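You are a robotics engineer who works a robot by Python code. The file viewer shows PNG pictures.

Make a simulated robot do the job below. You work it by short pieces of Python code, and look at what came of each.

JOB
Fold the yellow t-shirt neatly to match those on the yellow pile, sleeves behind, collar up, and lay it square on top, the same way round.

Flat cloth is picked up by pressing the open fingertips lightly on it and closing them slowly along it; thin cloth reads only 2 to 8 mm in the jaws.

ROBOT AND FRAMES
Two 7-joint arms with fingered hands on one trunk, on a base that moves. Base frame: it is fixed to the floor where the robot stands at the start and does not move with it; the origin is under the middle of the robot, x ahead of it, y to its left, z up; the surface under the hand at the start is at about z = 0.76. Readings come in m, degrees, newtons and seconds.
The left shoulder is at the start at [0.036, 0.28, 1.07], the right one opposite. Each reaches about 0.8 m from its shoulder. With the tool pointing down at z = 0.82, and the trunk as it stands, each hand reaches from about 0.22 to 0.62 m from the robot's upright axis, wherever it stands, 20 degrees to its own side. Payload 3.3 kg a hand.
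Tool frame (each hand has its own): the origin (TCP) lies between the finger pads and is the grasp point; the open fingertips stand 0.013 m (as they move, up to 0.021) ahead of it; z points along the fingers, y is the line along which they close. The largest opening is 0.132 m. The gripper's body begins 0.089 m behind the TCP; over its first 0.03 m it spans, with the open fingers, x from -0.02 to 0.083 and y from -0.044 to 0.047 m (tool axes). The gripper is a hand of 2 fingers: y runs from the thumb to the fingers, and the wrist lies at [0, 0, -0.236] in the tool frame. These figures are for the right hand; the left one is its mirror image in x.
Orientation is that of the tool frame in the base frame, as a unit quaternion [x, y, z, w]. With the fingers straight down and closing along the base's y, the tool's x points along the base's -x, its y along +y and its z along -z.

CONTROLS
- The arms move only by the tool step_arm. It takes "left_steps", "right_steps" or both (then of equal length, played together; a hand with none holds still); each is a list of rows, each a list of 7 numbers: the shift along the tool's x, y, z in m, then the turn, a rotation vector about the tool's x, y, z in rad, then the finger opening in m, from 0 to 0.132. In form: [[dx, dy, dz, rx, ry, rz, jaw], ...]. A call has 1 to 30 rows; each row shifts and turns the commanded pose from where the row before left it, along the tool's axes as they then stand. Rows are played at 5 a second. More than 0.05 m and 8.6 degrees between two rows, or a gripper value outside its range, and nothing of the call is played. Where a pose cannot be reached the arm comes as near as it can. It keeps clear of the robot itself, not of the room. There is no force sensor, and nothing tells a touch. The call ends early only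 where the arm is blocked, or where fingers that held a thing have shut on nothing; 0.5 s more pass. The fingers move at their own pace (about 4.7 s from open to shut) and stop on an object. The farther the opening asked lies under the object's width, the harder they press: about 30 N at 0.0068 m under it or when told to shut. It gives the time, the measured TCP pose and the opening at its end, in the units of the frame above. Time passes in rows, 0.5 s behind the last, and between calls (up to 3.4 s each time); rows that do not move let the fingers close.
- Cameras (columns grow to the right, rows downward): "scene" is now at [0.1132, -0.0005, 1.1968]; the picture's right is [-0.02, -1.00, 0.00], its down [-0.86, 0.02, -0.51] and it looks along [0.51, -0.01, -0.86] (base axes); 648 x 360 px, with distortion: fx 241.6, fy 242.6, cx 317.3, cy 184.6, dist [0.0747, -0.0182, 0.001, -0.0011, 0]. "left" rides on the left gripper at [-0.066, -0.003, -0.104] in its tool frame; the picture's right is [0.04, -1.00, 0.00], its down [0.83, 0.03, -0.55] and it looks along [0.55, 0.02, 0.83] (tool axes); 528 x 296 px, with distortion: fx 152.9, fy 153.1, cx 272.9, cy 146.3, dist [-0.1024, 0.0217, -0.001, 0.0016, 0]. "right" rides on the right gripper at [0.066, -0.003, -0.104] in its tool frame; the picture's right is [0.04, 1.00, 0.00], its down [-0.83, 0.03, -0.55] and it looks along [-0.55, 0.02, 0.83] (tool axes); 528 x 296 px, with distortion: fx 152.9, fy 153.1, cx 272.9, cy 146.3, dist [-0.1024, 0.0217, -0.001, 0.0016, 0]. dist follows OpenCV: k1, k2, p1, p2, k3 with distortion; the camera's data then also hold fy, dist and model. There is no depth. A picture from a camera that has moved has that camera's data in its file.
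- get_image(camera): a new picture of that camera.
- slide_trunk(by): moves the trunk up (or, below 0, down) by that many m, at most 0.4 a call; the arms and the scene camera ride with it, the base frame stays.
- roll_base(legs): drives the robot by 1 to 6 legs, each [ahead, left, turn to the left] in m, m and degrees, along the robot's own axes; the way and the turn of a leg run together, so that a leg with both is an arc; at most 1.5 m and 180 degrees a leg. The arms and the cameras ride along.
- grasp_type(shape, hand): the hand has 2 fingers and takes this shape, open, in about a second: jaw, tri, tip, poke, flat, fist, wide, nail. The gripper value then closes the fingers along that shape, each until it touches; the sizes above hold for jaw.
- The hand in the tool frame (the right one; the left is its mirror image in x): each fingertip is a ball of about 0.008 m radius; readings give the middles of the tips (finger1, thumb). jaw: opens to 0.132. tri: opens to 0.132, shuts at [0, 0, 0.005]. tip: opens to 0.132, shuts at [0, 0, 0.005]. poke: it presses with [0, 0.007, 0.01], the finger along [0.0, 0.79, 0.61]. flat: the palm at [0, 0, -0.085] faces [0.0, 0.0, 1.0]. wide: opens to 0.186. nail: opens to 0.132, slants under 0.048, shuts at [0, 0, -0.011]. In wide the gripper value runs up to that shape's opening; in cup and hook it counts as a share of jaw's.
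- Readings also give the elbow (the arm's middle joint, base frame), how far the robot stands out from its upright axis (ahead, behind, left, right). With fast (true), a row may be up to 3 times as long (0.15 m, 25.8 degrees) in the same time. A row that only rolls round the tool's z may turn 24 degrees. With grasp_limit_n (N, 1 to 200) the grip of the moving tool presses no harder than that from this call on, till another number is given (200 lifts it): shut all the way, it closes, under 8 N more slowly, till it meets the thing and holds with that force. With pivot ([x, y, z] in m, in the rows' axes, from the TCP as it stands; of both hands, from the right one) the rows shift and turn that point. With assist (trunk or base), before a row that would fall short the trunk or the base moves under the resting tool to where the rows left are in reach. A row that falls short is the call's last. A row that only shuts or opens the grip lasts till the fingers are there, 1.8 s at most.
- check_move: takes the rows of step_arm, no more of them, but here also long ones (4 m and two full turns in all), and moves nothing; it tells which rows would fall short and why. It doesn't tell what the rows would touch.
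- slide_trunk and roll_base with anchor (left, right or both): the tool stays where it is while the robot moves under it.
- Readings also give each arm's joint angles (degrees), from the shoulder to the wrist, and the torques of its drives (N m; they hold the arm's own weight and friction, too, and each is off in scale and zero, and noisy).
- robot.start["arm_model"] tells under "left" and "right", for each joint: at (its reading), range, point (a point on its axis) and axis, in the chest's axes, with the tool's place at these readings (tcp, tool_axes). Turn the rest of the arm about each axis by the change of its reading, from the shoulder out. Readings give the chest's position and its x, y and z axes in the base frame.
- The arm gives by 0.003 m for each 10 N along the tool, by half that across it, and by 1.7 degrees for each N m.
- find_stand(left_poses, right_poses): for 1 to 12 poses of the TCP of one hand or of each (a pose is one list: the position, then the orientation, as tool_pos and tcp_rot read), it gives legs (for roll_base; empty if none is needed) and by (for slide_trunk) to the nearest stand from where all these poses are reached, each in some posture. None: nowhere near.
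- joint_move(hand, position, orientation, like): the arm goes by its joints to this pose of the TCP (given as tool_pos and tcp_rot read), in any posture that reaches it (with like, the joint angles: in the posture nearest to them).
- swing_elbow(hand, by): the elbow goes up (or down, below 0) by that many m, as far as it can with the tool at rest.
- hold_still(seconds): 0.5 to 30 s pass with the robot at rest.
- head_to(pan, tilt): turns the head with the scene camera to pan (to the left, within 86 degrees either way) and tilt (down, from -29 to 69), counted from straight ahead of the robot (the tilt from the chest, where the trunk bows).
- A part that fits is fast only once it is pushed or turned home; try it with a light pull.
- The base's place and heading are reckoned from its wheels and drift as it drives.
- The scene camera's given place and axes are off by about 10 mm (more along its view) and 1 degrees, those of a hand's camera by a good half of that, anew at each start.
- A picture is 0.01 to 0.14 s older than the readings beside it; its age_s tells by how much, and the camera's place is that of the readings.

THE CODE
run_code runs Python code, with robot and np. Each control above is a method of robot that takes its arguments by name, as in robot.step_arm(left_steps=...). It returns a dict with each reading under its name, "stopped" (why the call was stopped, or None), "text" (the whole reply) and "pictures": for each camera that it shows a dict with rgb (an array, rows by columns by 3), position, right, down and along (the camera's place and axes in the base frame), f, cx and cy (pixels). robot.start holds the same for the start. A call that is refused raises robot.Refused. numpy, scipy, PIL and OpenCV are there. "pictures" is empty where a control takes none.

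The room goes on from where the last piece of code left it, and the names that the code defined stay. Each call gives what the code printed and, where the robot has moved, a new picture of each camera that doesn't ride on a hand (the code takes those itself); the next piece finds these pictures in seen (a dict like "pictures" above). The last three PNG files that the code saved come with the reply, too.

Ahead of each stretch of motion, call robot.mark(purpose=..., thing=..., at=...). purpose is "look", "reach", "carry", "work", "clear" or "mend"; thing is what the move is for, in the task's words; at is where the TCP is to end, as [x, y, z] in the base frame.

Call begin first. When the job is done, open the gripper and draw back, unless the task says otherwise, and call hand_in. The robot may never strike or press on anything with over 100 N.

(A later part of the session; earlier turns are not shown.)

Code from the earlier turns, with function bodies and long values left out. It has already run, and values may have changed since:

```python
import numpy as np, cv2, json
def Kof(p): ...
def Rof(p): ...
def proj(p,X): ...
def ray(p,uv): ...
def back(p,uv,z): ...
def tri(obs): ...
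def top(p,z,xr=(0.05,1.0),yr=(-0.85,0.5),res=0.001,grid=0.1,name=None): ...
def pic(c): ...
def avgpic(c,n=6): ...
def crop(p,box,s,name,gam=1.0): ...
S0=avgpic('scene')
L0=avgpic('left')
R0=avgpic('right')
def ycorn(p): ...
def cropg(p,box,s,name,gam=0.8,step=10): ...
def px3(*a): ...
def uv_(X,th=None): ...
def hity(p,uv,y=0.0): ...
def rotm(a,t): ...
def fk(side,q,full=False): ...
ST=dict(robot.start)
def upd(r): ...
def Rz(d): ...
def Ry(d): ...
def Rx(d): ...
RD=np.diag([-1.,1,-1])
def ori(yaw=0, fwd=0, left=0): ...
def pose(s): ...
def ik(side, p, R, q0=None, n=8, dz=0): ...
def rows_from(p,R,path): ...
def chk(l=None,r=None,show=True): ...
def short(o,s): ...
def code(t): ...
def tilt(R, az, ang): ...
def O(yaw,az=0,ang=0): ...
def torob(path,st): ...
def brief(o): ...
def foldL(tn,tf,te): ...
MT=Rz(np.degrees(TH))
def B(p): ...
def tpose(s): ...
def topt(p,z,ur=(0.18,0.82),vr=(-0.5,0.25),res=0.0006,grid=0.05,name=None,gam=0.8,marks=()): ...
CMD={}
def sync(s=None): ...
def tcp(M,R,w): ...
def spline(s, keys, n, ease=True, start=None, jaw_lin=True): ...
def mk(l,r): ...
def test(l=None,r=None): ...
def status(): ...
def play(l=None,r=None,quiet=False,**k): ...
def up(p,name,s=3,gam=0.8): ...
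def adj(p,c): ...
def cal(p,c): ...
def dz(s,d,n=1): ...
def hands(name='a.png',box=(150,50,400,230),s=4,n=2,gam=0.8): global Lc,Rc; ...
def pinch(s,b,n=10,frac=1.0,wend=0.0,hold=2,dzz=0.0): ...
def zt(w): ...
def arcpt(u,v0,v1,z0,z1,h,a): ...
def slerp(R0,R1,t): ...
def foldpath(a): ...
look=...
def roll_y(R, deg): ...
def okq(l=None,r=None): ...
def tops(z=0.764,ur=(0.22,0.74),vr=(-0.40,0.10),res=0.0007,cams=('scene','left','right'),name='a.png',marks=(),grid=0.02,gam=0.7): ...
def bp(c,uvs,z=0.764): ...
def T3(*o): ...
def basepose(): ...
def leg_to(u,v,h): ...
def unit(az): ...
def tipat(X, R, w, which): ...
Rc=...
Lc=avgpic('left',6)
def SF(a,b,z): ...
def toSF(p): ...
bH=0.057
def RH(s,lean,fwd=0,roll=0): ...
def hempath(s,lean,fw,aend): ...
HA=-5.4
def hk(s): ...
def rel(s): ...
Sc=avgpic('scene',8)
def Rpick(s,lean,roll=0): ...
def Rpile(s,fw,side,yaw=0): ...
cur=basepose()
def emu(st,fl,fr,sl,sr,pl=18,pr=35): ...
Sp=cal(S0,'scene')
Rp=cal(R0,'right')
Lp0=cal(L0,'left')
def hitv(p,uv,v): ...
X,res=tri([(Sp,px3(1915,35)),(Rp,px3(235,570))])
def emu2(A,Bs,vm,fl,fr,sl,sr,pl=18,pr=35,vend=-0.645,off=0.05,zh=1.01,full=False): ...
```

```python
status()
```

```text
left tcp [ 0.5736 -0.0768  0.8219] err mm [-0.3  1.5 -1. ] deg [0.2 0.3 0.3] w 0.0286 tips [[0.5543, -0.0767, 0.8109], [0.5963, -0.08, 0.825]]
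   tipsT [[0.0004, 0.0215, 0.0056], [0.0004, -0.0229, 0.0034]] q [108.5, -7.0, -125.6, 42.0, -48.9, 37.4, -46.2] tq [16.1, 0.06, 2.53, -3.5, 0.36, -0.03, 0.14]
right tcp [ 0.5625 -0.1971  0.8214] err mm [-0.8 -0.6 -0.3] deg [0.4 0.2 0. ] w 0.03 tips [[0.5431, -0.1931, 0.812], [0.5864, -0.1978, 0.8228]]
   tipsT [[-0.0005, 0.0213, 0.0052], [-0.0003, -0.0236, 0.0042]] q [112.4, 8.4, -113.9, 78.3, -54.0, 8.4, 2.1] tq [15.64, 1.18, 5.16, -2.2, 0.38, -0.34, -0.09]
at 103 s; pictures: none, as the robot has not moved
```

```python
look((100,20,648,330))
tops(z=0.785,ur=(0.22,0.80),vr=(-0.70,0.08),res=0.0008,cams=('scene',),name='a.png')
print(basepose(), ST['chest position'])
print({k:v for k,v in ST.items() if 'joint' not in k})
```

```text
(np.float64(0.022833211971835417), np.float64(-0.262442916519096), np.float64(14.399999999999999)) [0.1303, -0.2266, 1.0703]
{'stopped': None, 'text': 'clock: 0.0\nleft_tool_pos: [0.3483, 0.2159, 1.0483]\nleft_tcp_rot: [0.0, 1.0, 0.0, -0.001]\nleft_grip_width: 0.132\nleft_shape: jaw\nleft_fingertips: [[-0.0008, 0.0736, 0.0054], [0.0001, -0.0743, 0.005]]\nleft_joint angles: [160.2, 18.5, -123.7, 98.7, -76.8, 59.0, -112.2]\nleft_joint torques: [8.14, -0.55, 2.2, -4.23, -0.11, 0.0, 0.11]\nleft_elbow: [0.166, 0.35, 1.322]\nright_tool_pos: [0.399, -0.0909, 1.0864]\nright_tcp_rot: [0.0, 1.0, -0.001, -0.001]\nright_grip_width: 0.132\nright_shape: jaw\nright_fingertips: [[0.0007, 0.0738, 0.005], [0.0004, -0.0744, 0.0062]]\nright_joint angles: [157.1, -18.1, -145.4, 58.2, -73.1, 88.0, 55.4]\nright_joint torques: [10.67, 5.85, -0.44, -4.43, -0.09, -0.16, -0.07]\nright_elbow: [0.181, -0.174, 1.301]\ntrunk travel left (down, up): [-0.352, 0.409]\nrobot x, y, heading: [-0.0002, -0.0023, -0.2]\nstands out: [0.45, 0.28, 0.42, 0.34]\nchest position: [0.0195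, 0.001, 1.0704]\nchest axes: [[0.9969, -0.0001, -0.0786], [0.0, 1.0, -0.0009], [0.0786, 0.0009, 0.9969]]\nhead pan, tilt: [-1.2, 59.0]', 'clock': 103.1, 'left_tool_pos': [0.5655, 0.123, 0.8219], 'left_tcp_rot': [0.77, -0.613, 0.17, -0.04], 'left_grip_width': 0.0286, 'left_shape': 'jaw', 'left_fingertips': [[0.0004, 0.0215, 0.0056], [0.0004, -0.0229, 0.0034]], 'left_elbow': [0.249, 0.124, 1.124], 'right_tool_pos': [0.596, 0.0061, 0.8214], 'right_tcp_rot': [0.786, -0.587, -0.058, -0.184], 'right_grip_width': 0.03, 'right_shape': 'jaw', 'right_fingertips': [[-0.0005, 0.0213, 0.0052], [-0.0003, -0.0236, 0.0042]], 'right_elbow': [0.542, -0.305, 1.149], 'trunk travel left (down, up)': [-0.352, 0.408], 'robot x, y, heading': [0.1108, -0.239, 34.3], 'stands out': [0.63, 0.28, 0.34, 0.37], 'chest position': [0.1303, -0.2266, 1.0703], 'chest axes': [[0.8224, 0.5632, -0.0804], [-0.565, 0.8251, 0.0002], [0.0664, 0.0453, 0.9968]], 'head pan, tilt': [-1.2, 59.0], 'pictures': {'scene': {'position': array([ 1.1320e-01, -5.0000e-04,  1.1968e+00]), 'right': array([-0.0212, -0.9998,  0.001 ]), 'down': array([-0.8592,  0.0177, -0.5114]), 'along': array([ 0.5112, -0.0117, -0.8594]), 'f': 241.6, 'cx': 317.3, 'cy': 184.6, 'fy': 242.6, 'dist': array([ 0.0747, -0.0182,  0.001 , -0.0011,  0.    ]), 'model': 'radial', 'age_s': 0.025, 'rgb': array([[[64, 58, 48],
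        [63, 58, 47],
        [63, 58, 47],
        ...,
        [91, 90, 88],
        [90, 89, 86],
        [88, 87, 83]],

       [[63, 58, 47],
        [63, 57, 48],
        [64, 57, 48],
        ...,
        [88, 88, 87],
        [90, 89, 87],
        [90, 89, 87]],

       [[63, 58, 48],
        [62, 56, 47],
        [61, 56, 46],
        ...,
        [88, 88, 85],
        [90, 90, 85],
        [91, 90, 86]],

       ...,

       [[24, 15, 10],
        [23, 14,  9],
        [24, 14,  8],
        ...,
        [71, 56, 42],
        [67, 54, 39],
        [66, 53, 39]],

       [[23, 14,  9],
        [22, 13,  7],
        [22, 13,  8],
        ...,
        [67, 53, 40],
        [62, 48, 35],
        [67, 53, 40]],

       [[24, 14,  9],
        [24, 16, 10],
        [24, 15,  9],
        ...,
        [67, 53, 40],
        [69, 55, 42],
        [75, 61, 49]]], shape=(360, 648, 3), dtype=uint8)}, 'right': {'position': array([ 0.3336, -0.0933,  1.1909]), 'right': array([-0.0396,  0.9992, -0.0014]), 'down': array([0.8335, 0.0339, 0.5515]), 'along': array([ 0.5511,  0.0206, -0.8342]), 'f': 152.9, 'cx': 272.9, 'cy': 146.3, 'fy': 153.1, 'dist': array([-0.1024,  0.0217, -0.001 ,  0.0016,  0.    ]), 'model': 'radial', 'age_s': 0.021, 'rgb': array([[[ 77,  59,  44],
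        [ 75,  58,  43],
        [ 71,  53,  39],
        ...,
        [ 38,  28,  20],
        [ 38,  29,  21],
        [ 36,  28,  19]],

       [[ 75,  58,  42],
        [ 75,  58,  43],
        [ 73,  57,  41],
        ...,
        [ 37,  26,  20],
        [ 35,  26,  18],
        [ 38,  29,  21]],

       [[ 74,  57,  42],
        [ 74,  58,  43],
        [ 76,  58,  44],
        ...,
        [ 37,  26,  20],
        [ 35,  24,  17],
        [ 37,  25,  18]],

       ...,

       [[ 22,  21,  14],
        [ 30,  26,  19],
        [ 38,  35,  27],
        ...,
        [111, 103,  87],
        [112, 106,  90],
        [111, 104,  88]],

       [[ 34,  32,  23],
        [ 44,  42,  32],
        [ 59,  55,  44],
        ...,
        [113, 104,  88],
        [115, 107,  91],
        [114, 106,  90]],

       [[ 51,  47,  38],
        [ 66,  63,  52],
        [ 76,  71,  59],
        ...,
        [109, 101,  87],
        [110, 103,  89],
        [113, 104,  91]]], shape=(296, 528, 3), dtype=uint8)}, 'left': {'position': array([0.4143, 0.2119, 1.1523]), 'right': array([-4.250e-02, -9.991e-01, -1.000e-04]), 'down': array([-0.8313,  0.0353,  0.5546]), 'along': array([-0.5541,  0.0236, -0.8321]), 'f': 152.9, 'cx': 272.9, 'cy': 146.3, 'fy': 153.1, 'dist': array([-0.1024,  0.0217, -0.001 ,  0.0016,  0.    ]), 'model': 'radial', 'age_s': 0.026, 'rgb': array([[[ 87,  19,  13],
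        [ 85,  18,  12],
        [ 85,  20,  12],
        ...,
        [157, 152, 140],
        [159, 153, 143],
        [157, 151, 142]],

       [[ 86,  17,  10],
        [ 84,  18,  11],
        [ 84,  17,  12],
        ...,
        [155, 150, 139],
        [157, 153, 141],
        [159, 154, 143]],

       [[ 85,  17,  10],
        [ 84,  18,   9],
        [ 82,  16,  10],
        ...,
        [156, 151, 142],
        [155, 149, 139],
        [158, 152, 143]],

       ...,

       [[120, 130, 131],
        [121, 133, 133],
        [124, 136, 136],
        ...,
        [226, 225, 195],
        [225, 225, 195],
        [225, 227, 196]],

       [[120, 129, 130],
        [120, 131, 130],
        [122, 133, 132],
        ...,
        [227, 226, 195],
        [226, 226, 195],
        [228, 228, 196]],

       [[121, 130, 131],
        [118, 128, 128],
        [118, 129, 129],
        ...,
        [228, 227, 195],
        [226, 225, 194],
        [227, 227, 196]]], shape=(296, 528, 3), dtype=uint8)}}, 'arm_model': {'left': {'at': [160.2, 18.5, -123.73, 98.74, -76.79, 58.96, -112.17], 'range': [[-66.0, 170.0], [-23.0, 147.0], [-147.0, 147.0], [2.0, 144.0], [-84.0, 84.0], [-115.0, 115.0], [-172.0, 172.0]], 'point': [[0.0162, 0.2132, 0.0009], [0.0162, 0.2792, 0.001], [0.044, 0.3069, 0.0791], [0.1262, 0.3491, 0.263], [0.2478, 0.1906, 0.2734], [0.3067, 0.2136, 0.2416], [0.3111, 0.2137, 0.1868]], 'axis': [[0.0001, -1.0, -0.0009], [-0.9421, -0.0004, 0.3354], [-0.3181, -0.3164, -0.8937], [0.7244, 0.527, -0.4444], [-0.4073, -0.1929, -0.8927], [-0.376, 0.9262, -0.0286], [-0.0802, -0.0018, 0.9968]], 'slides': [False, False, False, False, False, False, False], 'tcp': [0.3257, 0.214, 0.006], 'tool_axes': [[-0.9968, 0.0004, -0.0802], [0.0003, 1.0, 0.0018], [0.0802, 0.0018, -0.9968]]}, 'right':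 {'at': [157.08, -18.15, -145.42, 58.24, -73.12, 87.99, 55.38], 'range': [[-66.0, 170.0], [-23.0, 147.0], [-147.0, 147.0], [2.0, 144.0], [-84.0, 84.0], [-115.0, 115.0], [-172.0, 172.0]], 'point': [[0.0162, -0.2151, 0.0005], [0.0162, -0.2812, 0.0005], [0.0483, -0.2541, 0.0771], [0.1427, -0.1754, 0.2422], [0.2959, -0.0527, 0.2809], [0.3541, -0.0929, 0.2832], [0.3585, -0.0929, 0.2283]], 'axis': [[0.0001, -1.0, -0.0009], [0.9224, 0.0004, -0.3863], [0.3671, 0.3107, 0.8768], [-0.6226, 0.7824, -0.0166], [-0.0517, -0.02, 0.9985], [0.5663, 0.8229, 0.0458], [0.0806, 0.0001, -0.9967]], 'slides': [False, False, False, False, False, False, False], 'tcp': [0.3731, -0.0929, 0.0476], 'tool_axes': [[-0.9967, 0.0001, -0.0806], [0.0001, 1.0, 0.0001], [0.0806, 0.0001, -0.9967]]}}, 'stopped in row 7 (right hand)': 'the held thing left the tool; the commanded pose is now the measured one'}
at 103 s; pictures: b.png, a.png
```

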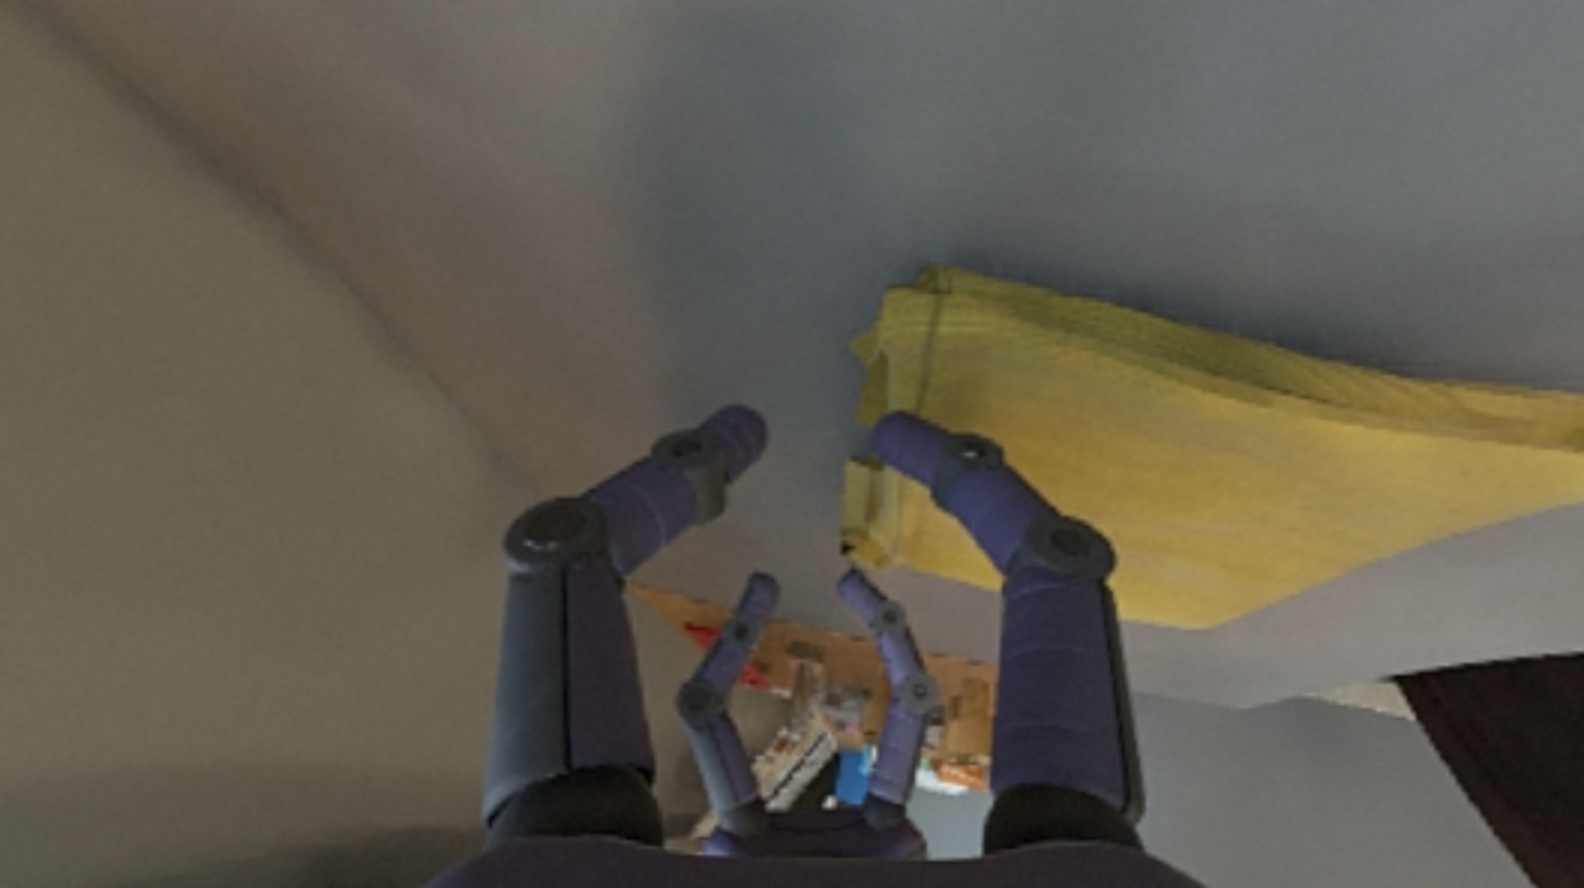

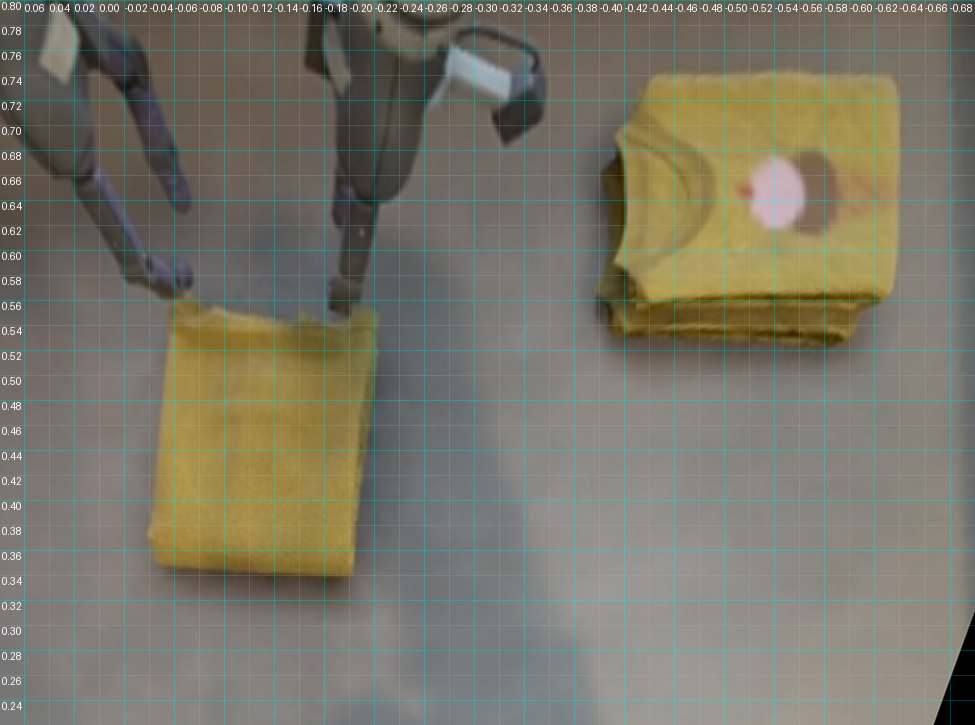

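```python
print(cur)
for A,Bs,vm in [((0.04,-0.37,-16),(0.04,-0.48,-16),-0.48),((0.04,-0.39,-16),(0.04,-0.48,-16),-0.48),((0.04,-0.41,-16),(0.04,-0.49,-16),-0.49),((0.04,-0.38,-16),(0.04,-0.48,-16),-0.50)]:
    for pl in (12,20):
        print(A,Bs,vm,pl,emu2(A,Bs,vm,38,35,(-15,-18,-18,-20),(25,25,15,10),pl=pl,pr=35))
```

```text
(np.float64(0.022833211971835417), np.float64(-0.262442916519096), np.float64(14.399999999999999))
(0.04, -0.37, -16) (0.04, -0.48, -16) -0.48 12 {'left': 'ok', 'right': 'ok'}
(0.04, -0.37, -16) (0.04, -0.48, -16) -0.48 20 {'left': "row 5 (row 5: the arm would meet the robot's body; short by 0.029 m and 0.0", 'right': 'ok'}
(0.04, -0.39, -16) (0.04, -0.48, -16) -0.48 12 {'left': 'ok', 'right': 'ok'}
(0.04, -0.39, -16) (0.04, -0.48, -16) -0.48 20 {'left': "row 5 (row 5: the arm would meet the robot's body; short by 0.029 m and 0.0", 'right': 'ok'}
(0.04, -0.41, -16) (0.04, -0.49, -16) -0.49 12 {'left': 'ok', 'right': "row 9 (row 9: the arm would meet the robot's body; short by 0.007 m and 3.0"}
(0.04, -0.41, -16) (0.04, -0.49, -16) -0.49 20 {'left': "row 5 (row 5: the arm would meet the robot's body; short by 0.029 m and 0.0", 'right': "row 9 (row 9: the arm would meet the robot's body; short by 0.007 m and 3.0"}
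(0.04, -0.38, -16) (0.04, -0.48, -16) -0.5 12 {'left': 'ok', 'right': 'ok'}
(0.04, -0.38, -16) (0.04, -0.48, -16) -0.5 20 {'left': "row 5 (row 5: the arm would meet the robot's body; short by 0.029 m and 0.0", 'right': 'ok'}
at 103 s; pictures: scene
```

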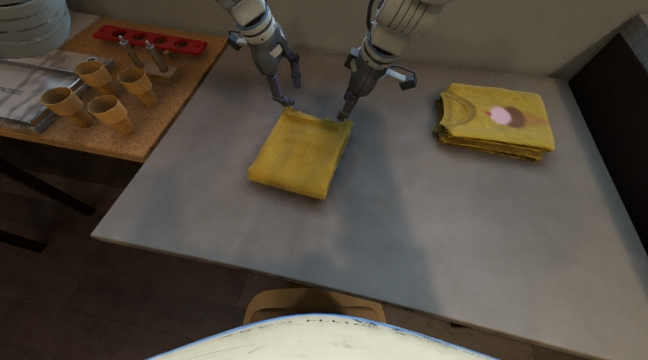

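```python
import time
t0=time.time()
def endok(st,s,u,v,z,fw,sd):
    M=Rz(cur[2])
    W=[(M@p+[cur[0],cur[1],0],M@R,j) for p,R,j in torob([((u,v,z),Rpile(s,fw,sd),0.0)],st)]
    return W
for A,Bs in [((0.04,-0.38,-16),(0.04,-0.48,-16)),((0.04,-0.38,-16),(0.04,-0.50,-20)),((0.04,-0.38,-16),(0.04,-0.48,-26)),((0.04,-0.38,-16),(0.04,-0.52,-20)),((0.04,-0.38,-16),(0.04,-0.52,-14))]:
    for sl in ((-15,-15,-8,-12),(-15,-12,0,-5)):
        print(Bs,sl,emu2(A,Bs,-0.49,38,35,sl,(25,25,20,15),pl=12,pr=35))
print(time.time()-t0)
```

```text
(0.04, -0.48, -16) (-15, -15, -8, -12) {'left': "row 13, 14 (row 13: the arm would meet the robot's body; short by 0.004 m a", 'right': 'ok'}
(0.04, -0.48, -16) (-15, -12, 0, -5) {'left': "row 13, 14, 15 (row 13: the arm would meet the robot's body; short by 0.044", 'right': 'ok'}
(0.04, -0.5, -20) (-15, -15, -8, -12) {'left': 'ok', 'right': "row 12, 13 (row 12: the arm would meet the robot's body; short by 0.036 m a"}
(0.04, -0.5, -20) (-15, -12, 0, -5) {'left': 'ok', 'right': "row 12, 13 (row 12: the arm would meet the robot's body; short by 0.036 m a"}
(0.04, -0.48, -26) (-15, -15, -8, -12) {'left': 'ok', 'right': "row 12, 13 (row 12: the arm would meet the robot's body; short by 0.066 m a"}
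(0.04, -0.48, -26) (-15, -12, 0, -5) {'left': 'ok', 'right': "row 12, 13 (row 12: the arm would meet the robot's body; short by 0.066 m a"}
(0.04, -0.52, -20) (-15, -15, -8, -12) {'left': 'ok', 'right': "row 12, 13 (row 12: the arm would meet the robot's body; short by 0.056 m a"}
(0.04, -0.52, -20) (-15, -12, 0, -5) {'left': 'ok', 'right': "row 12, 13 (row 12: the arm would meet the robot's body; short by 0.056 m a"}
(0.04, -0.52, -14) (-15, -15, -8, -12) {'left': 'ok', 'right': "row 12 (row 12: the arm would meet the robot's body; short by 0.01 m and 0."}
(0.04, -0.52, -14) (-15, -12, 0, -5) {'left': "row 13, 14 (row 13: the arm would meet the robot's body; short by 0.014 m a", 'right': "row 12 (row 12: the arm would meet the robot's body; short by 0.01 m and 0."}
4.952311277389526
at 103 s; pictures: scene
```

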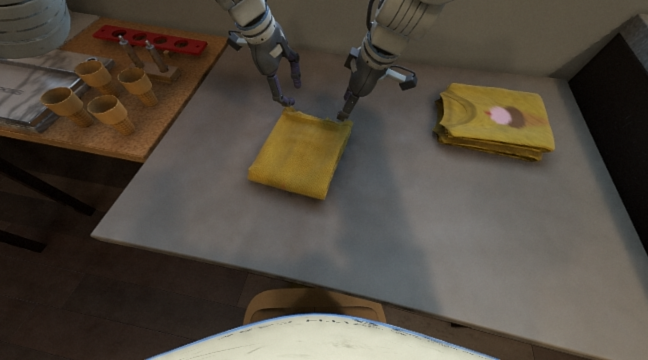

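```python
for A,Bs,vm in [((0.04,-0.40,-16),(0.04,-0.50,-18),-0.51),((0.04,-0.40,-16),(0.04,-0.50,-20),-0.52),((0.04,-0.39,-18),(0.04,-0.50,-18),-0.52),((0.04,-0.38,-16),(0.04,-0.50,-18),-0.50),((0.04,-0.38,-18),(0.04,-0.50,-18),-0.51)]:
    for sl,sr in (((-10,-18,-5,-10),(28,32,20,15)),((-10,-22,0,-5),(30,35,20,15))):
        print(A,Bs,vm,sl,sr,emu2(A,Bs,vm,38,35,sl,sr,pl=12,pr=35))
```

```text
(0.04, -0.4, -16) (0.04, -0.5, -18) -0.51 (-10, -18, -5, -10) (28, 32, 20, 15) {'left': 'ok', 'right': 'ok'}
(0.04, -0.4, -16) (0.04, -0.5, -18) -0.51 (-10, -22, 0, -5) (30, 35, 20, 15) {'left': "row 13 (row 13: the arm would meet the robot's body; short by 0.003 m and 0", 'right': 'ok'}
(0.04, -0.4, -16) (0.04, -0.5, -20) -0.52 (-10, -18, -5, -10) (28, 32, 20, 15) {'left': 'ok', 'right': 'ok'}
(0.04, -0.4, -16) (0.04, -0.5, -20) -0.52 (-10, -22, 0, -5) (30, 35, 20, 15) {'left': 'ok', 'right': 'ok'}
(0.04, -0.39, -18) (0.04, -0.5, -18) -0.52 (-10, -18, -5, -10) (28, 32, 20, 15) {'left': 'ok', 'right': 'ok'}
(0.04, -0.39, -18) (0.04, -0.5, -18) -0.52 (-10, -22, 0, -5) (30, 35, 20, 15) {'left': 'ok', 'right': 'ok'}
(0.04, -0.38, -16) (0.04, -0.5, -18) -0.5 (-10, -18, -5, -10) (28, 32, 20, 15) {'left': 'ok', 'right': 'ok'}
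(0.04, -0.38, -16) (0.04, -0.5, -18) -0.5 (-10, -22, 0, -5) (30, 35, 20, 15) {'left': 'ok', 'right': 'ok'}
(0.04, -0.38, -18) (0.04, -0.5, -18) -0.51 (-10, -18, -5, -10) (28, 32, 20, 15) {'left': 'ok', 'right': 'ok'}
(0.04, -0.38, -18) (0.04, -0.5, -18) -0.51 (-10, -22, 0, -5) (30, 35, 20, 15) {'left': "row 13 (row 13: the arm would meet the robot's body; short by 0.003 m and 0", 'right': 'ok'}
at 103 s; pictures: scene
```

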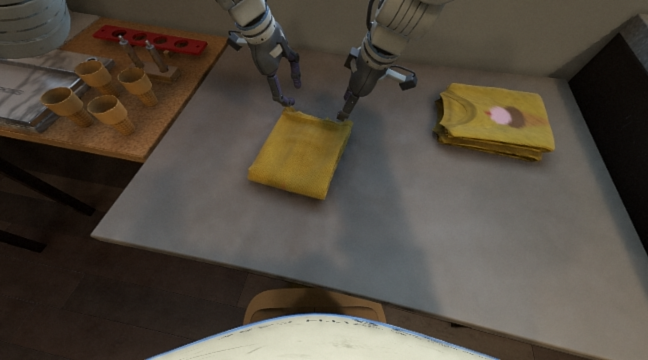

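```python
ROLL=17; WG=0.052
RG={'left':Rpick('left',13,ROLL),'right':Rpick('right',33,ROLL)}
for s in RG: print(s,RG[s].round(3))
P={}
for s,b in(('left',bH),('right',-bH)):
    R=RG[s]
    pe=tipat(SF(-0.012,b,0.803),R,WG,+1)
    print(s,pe.round(4),'thumb',toSF(pe+R@np.array([0,-(WG/2+.0085),.005])).round(4))
    p0,R0,j0=CMD[s]
    P[s]=spline(s,[(0.2,p0+np.array([-0.025,0,0.028]),slerp(R0,R,0.15),0.035),(0.65,SF(0.07,b,0.852),slerp(R0,R,0.8),0.048),(1,pe,R,WG)],12)
test(P['left'],P['right'])
```

```text
left [[-0.092 -0.946  0.311]
 [-0.97   0.155  0.187]
 [-0.225 -0.285 -0.932]]
right [[-0.079 -0.937  0.34 ]
 [-0.835  0.249  0.491]
 [-0.545 -0.245 -0.802]]
left [ 0.3685 -0.0644  0.8175] thumb [0.054  0.0525 0.8227]
right [ 0.3573 -0.1826  0.8155] thumb [ 0.054  -0.068   0.8199]
left_steps 12 max step 0.0369 4.0
right_steps 12 max step 0.0371 2.6
['every row is in reach']
at 103 s; pictures: scene
```

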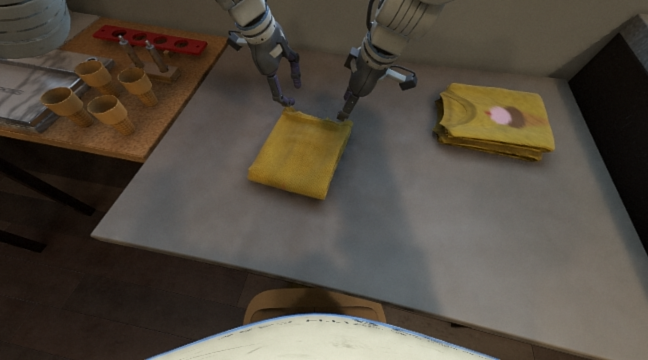

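```python
RG={'left':tilt(Rpick('left',13),HA,ROLL),'right':tilt(Rpick('right',33),HA,ROLL)}
P={}
for s,b in(('left',bH),('right',-bH)):
    R=RG[s]
    pe=tipat(SF(-0.012,b,0.803),R,WG,+1)
    print(s,pe.round(4),'thumb',toSF(pe+R@np.array([0,-(WG/2+.0085),.005])).round(4))
    p0,R0,j0=CMD[s]
    P[s]=spline(s,[(0.2,p0+np.array([-0.025,0,0.028]),slerp(R0,R,0.15),0.035),(0.65,SF(0.07,b,0.852),slerp(R0,R,0.8),0.048),(1,pe,R,WG)],11)
if test(P['left'],P['right']):
    robot.mark(purpose='reach',thing='folded edge of the yellow t-shirt',at=B(SF(0.02,0,0.785)).tolist())
    play(P['left'],P['right'])
    look((200,90,420,250))
```

```text
left [ 0.3687 -0.0622  0.8177] thumb [0.054  0.057  0.8232]
right [ 0.3581 -0.1773  0.8171] thumb [ 0.054  -0.057   0.8232]
left_steps 11 max step 0.0386 4.4
right_steps 11 max step 0.0389 2.6
['every row is in reach']
t 106.3 chest [0.1292, -0.2273, 1.0701]
left tcp [ 0.3689 -0.0618  0.8174] err mm [ 0.2  0.5 -0.3] deg [0.3 0.1 0.4] w 0.0516 tips [[0.3384, -0.0581, 0.8021], [0.4027, -0.0639, 0.8241]]
   tipsT [[0.0004, 0.0338, 0.0058], [-0.0001, -0.0343, 0.0035]] q [126.2, -2.8, -115.7, 116.3, -67.7, 2.3, 7.3] tq [10.14, 2.32, 3.17, -2.42, -0.48, -0.21, 0.1]
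right tcp [ 0.3574 -0.1776  0.8164] err mm [-0.7 -0.3 -0.7] deg [ 0.5  0.4 -0.1] w 0.0521 tips [[0.3257, -0.1723, 0.8026], [0.3919, -0.1797, 0.8233]]
   tipsT [[0.0004, 0.0346, 0.0046], [0.0007, -0.0351, 0.0035]] q [111.9, 6.6, -106.7, 131.8, -58.5, -32.4, 46.0] tq [11.43, 1.64, 5.12, -0.91, 0.12, -0.57, -0.09]
at 106 s; pictures: scene, a.png, b.png, c.png
```

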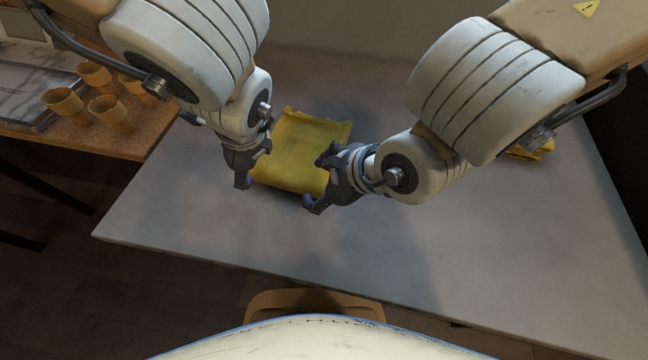

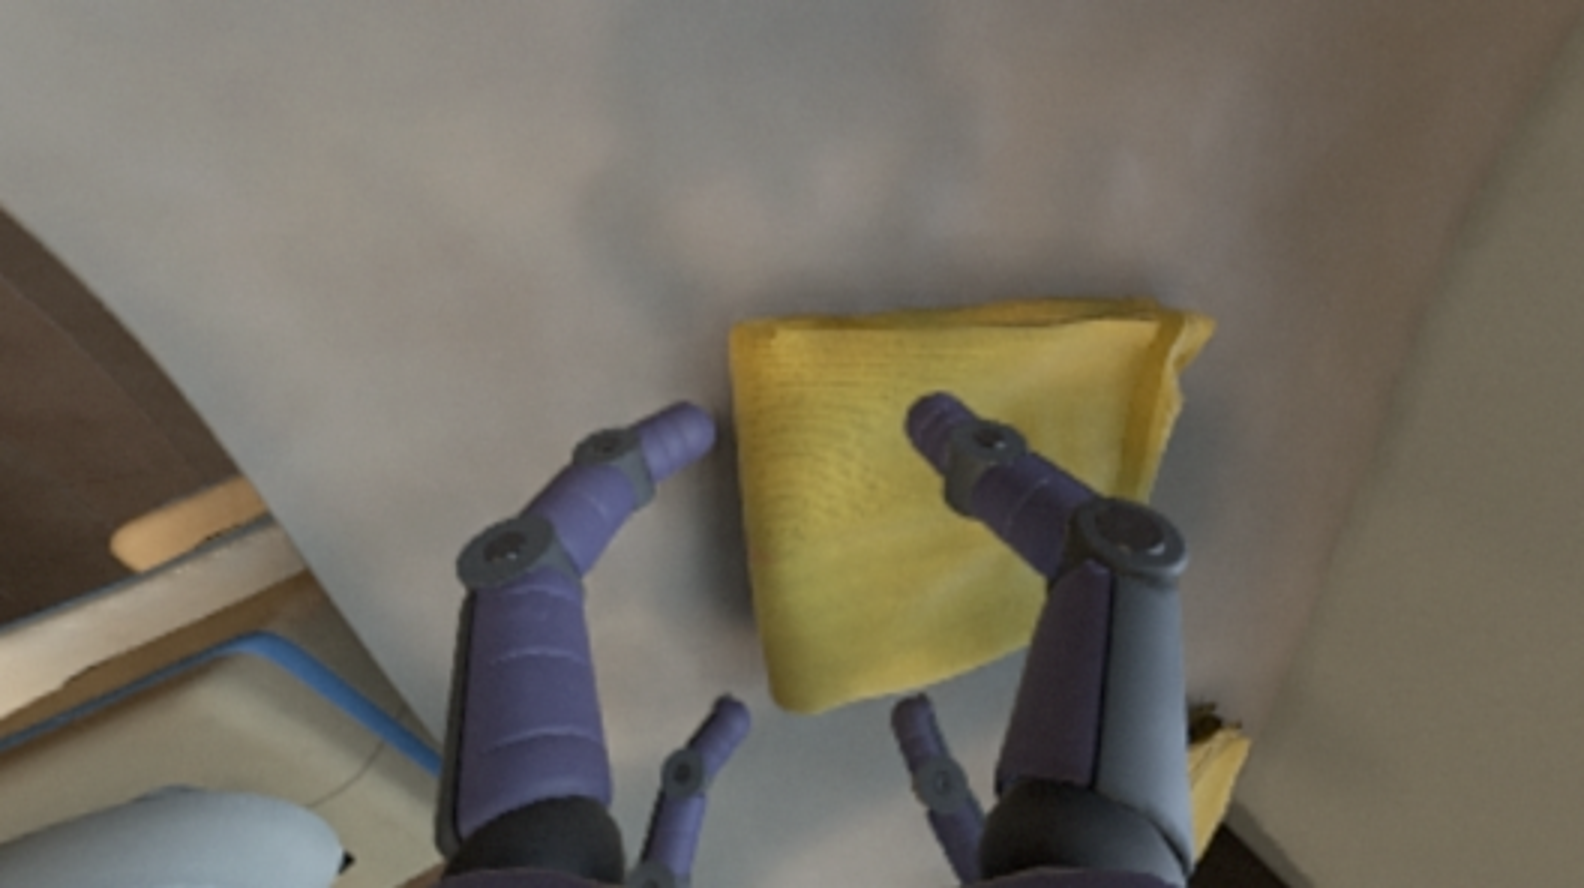

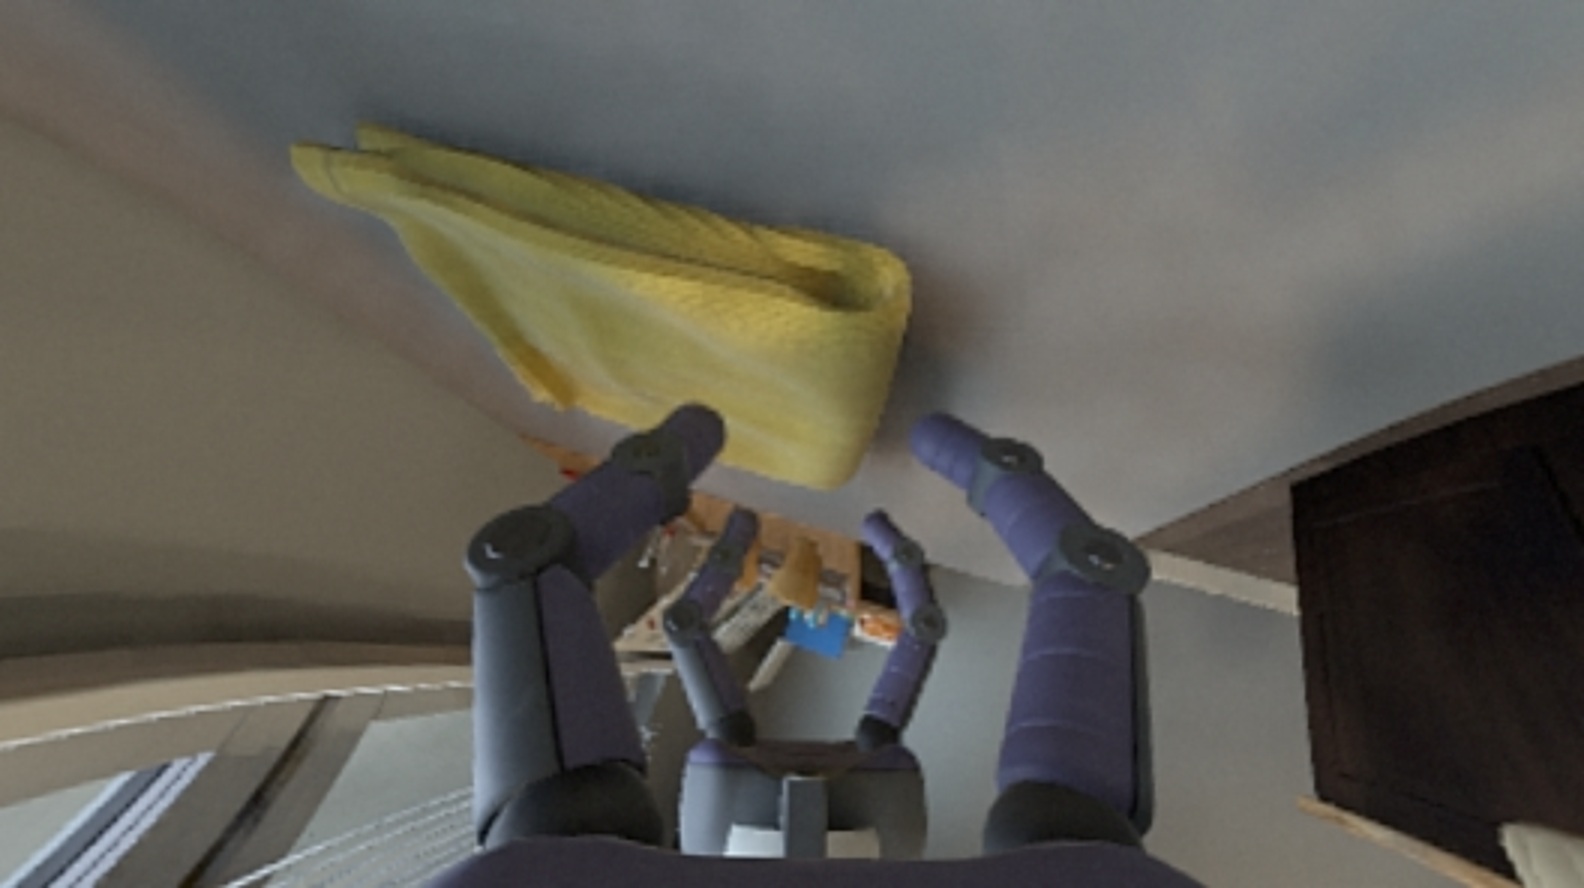

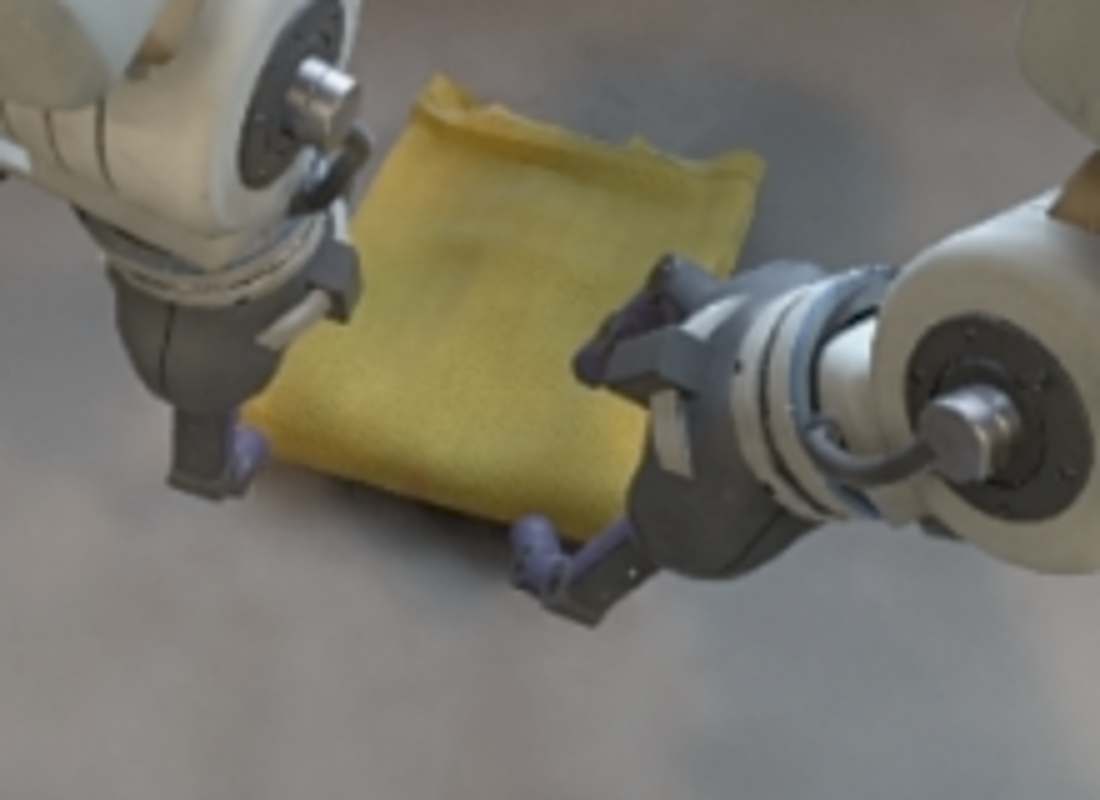

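```python
def ray(c,uv):
    cam=cal({'scene':Sc,'left':Lc,'right':Rc}[c],c)
    a=bp(cam,[uv],0.70)[0]; b=bp(cam,[uv],0.75)[0]
    return a,b
try:
    print(ray('left',(245,110)))
except Exception as ex: print(ex)
```

```text
unhashable type: 'dict'
at 106 s; pictures: none, as the robot has not moved
```

```python
def atb(c,uv,b):
    p=toSF(bp(c,[uv],0.70)[0]); q=toSF(bp(c,[uv],0.75)[0]); t=(b-p[1])/(q[1]-p[1]); return (p+t*(q-p)).round(4)
for uv in [(731,335),(735,420),(745,520),(757,610),(770,690)]:
    print('L',uv,[toSF(bp('left',[px3(*uv)],z)[0]).round(4).tolist() for z in(0.772,0.780)])
for uv in [(911,280),(905,330),(890,390),(870,440)]:
    print('R',uv,[toSF(bp('right',[px3(*uv)],z)[0]).round(4).tolist() for z in(0.772,0.780)])
print('profile right edge')
for uv in [(880,243),(911,280),(890,305),(845,312),(800,297),(740,280),(660,258),(560,225),(450,185),(300,150),(800,230),(700,210),(370,125)]:
    print(uv,[atb('right',px3(*uv),b).tolist() for b in(-0.082,-0.086)])
print('left edge')
for uv in [(735,325),(800,322),(900,322),(1000,322),(1150,315),(1212,322)]:
    print(uv,[toSF(bp('left',[px3(*uv)],z)[0]).round(4).tolist() for z in(0.775,0.785)])
print('far edge seen by the other camera')
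for uv in [(800,712),(900,692),(1000,660)]:
    print('L',uv,[atb('left',px3(*uv),b).tolist() for b in(-0.078,-0.084)])
for uv in [(825,488),(760,475),(720,462),(600,418)]:
    print('R',uv,[atb('right',px3(*uv),b).tolist() for b in(0.078,0.084)])
```

```text
Traceback (most recent call last):
  File "code74", line 4, in <module>
    print('L',uv,[toSF(bp('left',[px3(*uv)],z)[0]).round(4).tolist() for z in(0.772,0.780)])
                       ~~^^^^^^^^^^^^^^^^^^^^^
  File "code26", line 9, in bp
    p=cal({'scene':Sc,'left':Lc,'right':Rc}[c],c); return (back(p,uvs,z)@MT).round(4)
                                                           ~~~~^^^^^^^^^
  File "code2", line 22, in back
    d=ray(p,uv); t=(z-p['position'][2])/d[:,2]
  File "code73", line 3, in ray
    cam=cal({'scene':Sc,'left':Lc,'right':Rc}[c],c)
            ~~~~~~~~~~~~~~~~~~~~~~~~~~~~~~~~~^^^
TypeError: unhashable type: 'dict'
at 106 s; pictures: none, as the robot has not moved
```

```python
def ray(p,uv):
    uv=np.asarray(uv,float).reshape(-1,1,2)
    n=cv2.undistortPointsIter(uv,Kof(p),np.asarray(p['dist'],float),None,None,(3,100,1e-9)).reshape(-1,2)
    d=np.c_[n,np.ones(len(n))]@Rof(p)
    return d/np.linalg.norm(d,axis=1)[:,None]
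for uv in [(731,335),(735,420),(745,520),(757,610),(770,690)]:
    print('L',uv,[toSF(bp('left',[px3(*uv)],z)[0]).round(4).tolist() for z in(0.772,0.780)])
for uv in [(911,280),(905,330),(890,390),(870,440)]:
    print('R',uv,[toSF(bp('right',[px3(*uv)],z)[0]).round(4).tolist() for z in(0.772,0.780)])
print('profile right edge')
for uv in [(880,243),(911,280),(890,305),(845,312),(800,297),(740,280),(660,258),(560,225),(450,185),(300,150),(800,230),(700,210),(370,125)]:
    print(uv,[atb('right',px3(*uv),b).tolist() for b in(-0.082,-0.086)])
print('left edge')
for uv in [(735,325),(800,322),(900,322),(1000,322),(1150,315),(1212,322)]:
    print(uv,[toSF(bp('left',[px3(*uv)],z)[0]).round(4).tolist() for z in(0.775,0.785)])
print('far edge seen by the other camera')
for uv in [(800,712),(900,692),(1000,660)]:
    print('L',uv,[atb('left',px3(*uv),b).tolist() for b in(-0.078,-0.084)])
for uv in [(825,488),(760,475),(720,462),(600,418)]:
    print('R',uv,[atb('right',px3(*uv),b).tolist() for b in(0.078,0.084)])
```

```text
L (731, 335) [[0.0048, 0.0778, 0.772], [0.004, 0.0787, 0.78]]
L (735, 420) [[0.0035, 0.0487, 0.772], [0.0028, 0.0512, 0.78]]
L (745, 520) [[0.0034, 0.0091, 0.772], [0.0026, 0.0136, 0.78]]
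L (757, 610) [[0.0042, -0.0344, 0.772], [0.0034, -0.0275, 0.78]]
L (770, 690) [[0.0058, -0.0822, 0.772], [0.005, -0.073, 0.78]]
R (911, 280) [[0.0092, -0.0833, 0.772], [0.0092, -0.0915, 0.78]]
R (905, 330) [[0.0068, -0.0624, 0.772], [0.0069, -0.0725, 0.78]]
R (890, 390) [[0.0053, -0.026, 0.772], [0.0055, -0.0393, 0.78]]
R (870, 440) [[0.0068, 0.0228, 0.772], [0.0068, 0.0053, 0.78]]
profile right edge
(880, 243) [[0.0207, -0.082, 0.7602], [0.0201, -0.086, 0.7646]]
(911, 280) [[0.0093, -0.082, 0.7708], [0.0092, -0.086, 0.7747]]
(890, 305) [[0.0126, -0.082, 0.7811], [0.0124, -0.086, 0.7846]]
(845, 312) [[0.023, -0.082, 0.7872], [0.0223, -0.086, 0.7904]]
(800, 297) [[0.0357, -0.082, 0.7862], [0.0345, -0.086, 0.7895]]
(740, 280) [[0.0527, -0.082, 0.7859], [0.0508, -0.086, 0.7891]]
(660, 258) [[0.077, -0.082, 0.7855], [0.0741, -0.086, 0.7888]]
(560, 225) [[0.1123, -0.082, 0.7822], [0.1079, -0.086, 0.7856]]
(450, 185) [[0.1595, -0.082, 0.7763], [0.1531, -0.086, 0.78]]
(300, 150) [[0.2259, -0.082, 0.7767], [0.2166, -0.086, 0.7803]]
(800, 230) [[0.0436, -0.082, 0.763], [0.0421, -0.086, 0.7673]]
(700, 210) [[0.0745, -0.082, 0.7644], [0.0717, -0.086, 0.7685]]
(370, 125) [[0.2122, -0.082, 0.7573], [0.2036, -0.086, 0.7618]]
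left edge
(735, 325) [[0.0061, 0.0812, 0.775], [0.005, 0.0822, 0.785]]
(800, 322) [[0.0275, 0.0807, 0.775], [0.025, 0.0817, 0.785]]
(900, 322) [[0.064, 0.0786, 0.775], [0.0591, 0.0798, 0.785]]
(1000, 322) [[0.1067, 0.0766, 0.775], [0.0988, 0.0778, 0.785]]
(1150, 315) [[0.1884, 0.0765, 0.775], [0.1753, 0.0778, 0.785]]
(1212, 322) [[0.2334, 0.0718, 0.775], [0.2172, 0.0735, 0.785]]
far edge seen by the other camera
L (800, 712) [[0.0154, -0.078, 0.7909], [0.0163, -0.084, 0.7863]]
L (900, 692) [[0.0603, -0.078, 0.7949], [0.0627, -0.084, 0.7904]]
L (1000, 660) [[0.1129, -0.078, 0.7948], [0.1171, -0.084, 0.7903]]
R (825, 488) [[0.0232, 0.078, 0.7844], [0.0236, 0.084, 0.7826]]
R (760, 475) [[0.0616, 0.078, 0.7889], [0.0628, 0.084, 0.7871]]
R (720, 462) [[0.087, 0.078, 0.7889], [0.0888, 0.084, 0.7871]]
R (600, 418) [[0.1702, 0.078, 0.7861], [0.174, 0.084, 0.7843]]
at 106 s; pictures: none, as the robot has not moved
```

```python
BG={'left':0.055,'right':-0.059}; AT={'left':0.040,'right':0.042}
ZF={'left':0.7700,'right':0.7690}
cr,sr_=np.cos(np.radians(ROLL)),np.sin(np.radians(ROLL))
def gpose(s,w,dz=0.0,at=None):
    d=w+0.017; a=(at or AT[s])-d*cr
    return tipat(SF(a,BG[s],ZF[s]+dz),RG[s],w,+1)
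P={}
for s in('left','right'):
    R=RG[s]
    W=[(gpose(s,0.046,0.024,AT[s]+0.008),R,0.046),(gpose(s,0.040,0.013,AT[s]+0.003),R,0.040),(gpose(s,0.036,0.005),R,0.036),(gpose(s,0.036,0.0),R,0.036),(gpose(s,0.036,0.0),R,0.036)]
    for w in(0.032,0.028,0.024): W.append((gpose(s,w),R,w))
    P[s]=W
if test(P['left'],P['right']):
    play(P['left'],P['right'],grasp_limit_n=10)
    hands('a.png',box=(190,60,370,200),s=5)
```

```text
left_steps 8 max step 0.0121 0.0
right_steps 8 max step 0.0121 0.0
['every row is in reach']
t 108.4 chest [0.1291, -0.2273, 1.0703]
left tcp [ 0.3679 -0.064   0.7806] err mm [-0.1  0.1 -0.1] deg [0.3 0.1 0.4] w 0.0235 tips [[0.3557, -0.0622, 0.7745], [0.3854, -0.0645, 0.7828]]
   tipsT [[-0.0002, 0.0135, 0.0024], [-0.0004, -0.0174, 0.0031]] q [120.6, -5.2, -119.0, 114.8, -66.8, -3.3, 8.4] tq [9.99, 0.92, 3.27, -1.65, -0.52, -0.05, 0.08]
right tcp [ 0.3589 -0.1795  0.7786] err mm [-0.3 -0.1 -0.4] deg [ 0.5  0.4 -0.1] w 0.0202 tips [[0.3516, -0.1773, 0.774], [0.374, -0.1799, 0.7804]]
   tipsT [[0.0, 0.0085, 0.0027], [0.0005, -0.0149, 0.0027]] q [105.6, 6.6, -111.7, 129.2, -54.4, -38.9, 39.9] tq [10.92, 0.94, 4.4, -0.25, 0.19, -0.39, -0.11]
at 109 s; pictures: scene, a.png
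```

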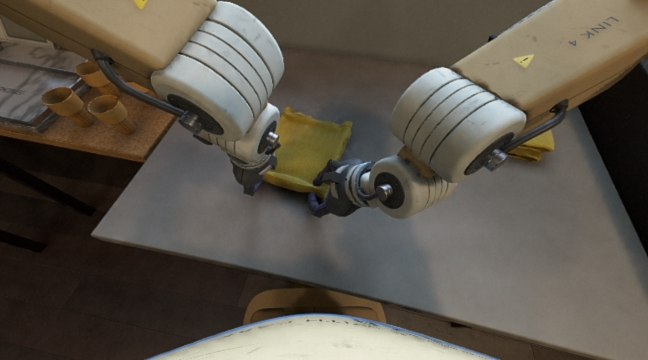

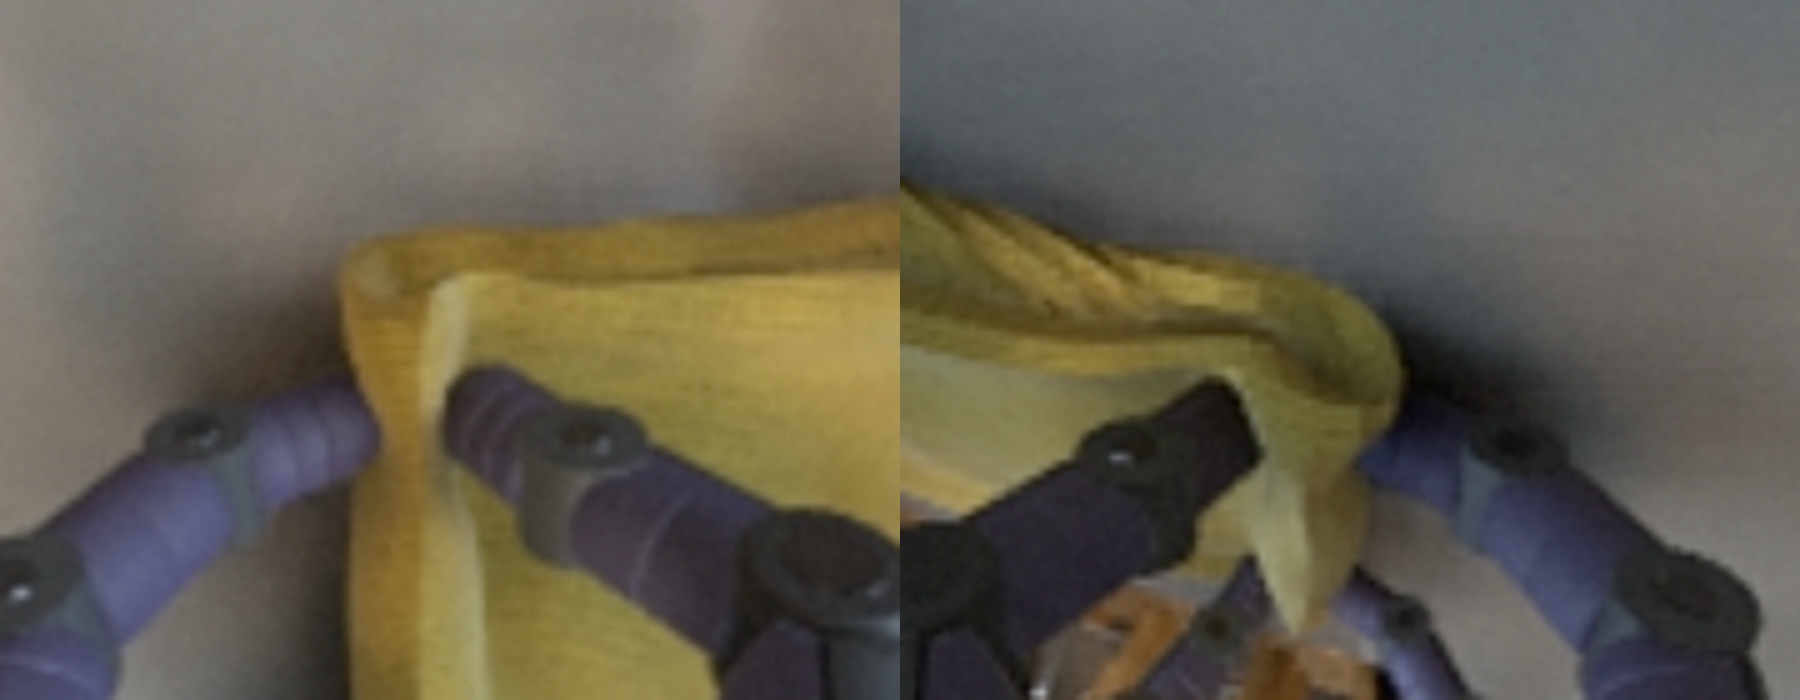

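```python
P={}
for s in('left','right'):
    p,R,w=CMD[s]
    d=Rz(HA)@np.array([1,0,0.])
    P[s]=[(p+d*0.001*k+[0,0,-0.0003*k],R,w) for k,w in((1,0.019),(2,0.014),(3,0.008),(3,0.0),(3,0.0),(3,0.0))]
play(P['left'],P['right'],grasp_limit_n=10)
hands('a.png',box=(190,60,370,200),s=5)
```

```text
t 110.8 chest [0.1292, -0.2274, 1.0703]
left tcp [ 0.3707 -0.0643  0.7795] err mm [-0.2  0.1 -0.3] deg [0.3 0.1 0.4] w 0.0103 tips [[0.3644, -0.063, 0.7736], [0.3834, -0.0648, 0.7793]]
   tipsT [[0.0001, 0.0079, 0.0039], [0.0002, -0.0121, 0.0039]] q [120.4, -5.3, -119.3, 114.0, -66.6, -3.3, 7.7] tq [10.49, 1.25, 3.19, -1.82, -0.58, -0.12, 0.13]
right tcp [ 0.362  -0.1799  0.7782] err mm [-0.3 -0.1  0.1] deg [ 0.6  0.3 -0.2] w 0.0108 tips [[0.3544, -0.1781, 0.7728], [0.3752, -0.1781, 0.7778]]
   tipsT [[0.0008, 0.009, 0.003], [-0.0003, -0.0123, 0.0051]] q [105.4, 7.2, -111.7, 128.8, -53.9, -38.7, 38.6] tq [11.07, 0.69, 4.51, 0.11, 0.08, -0.34, -0.08]
at 112 s; pictures: scene, a.png
```

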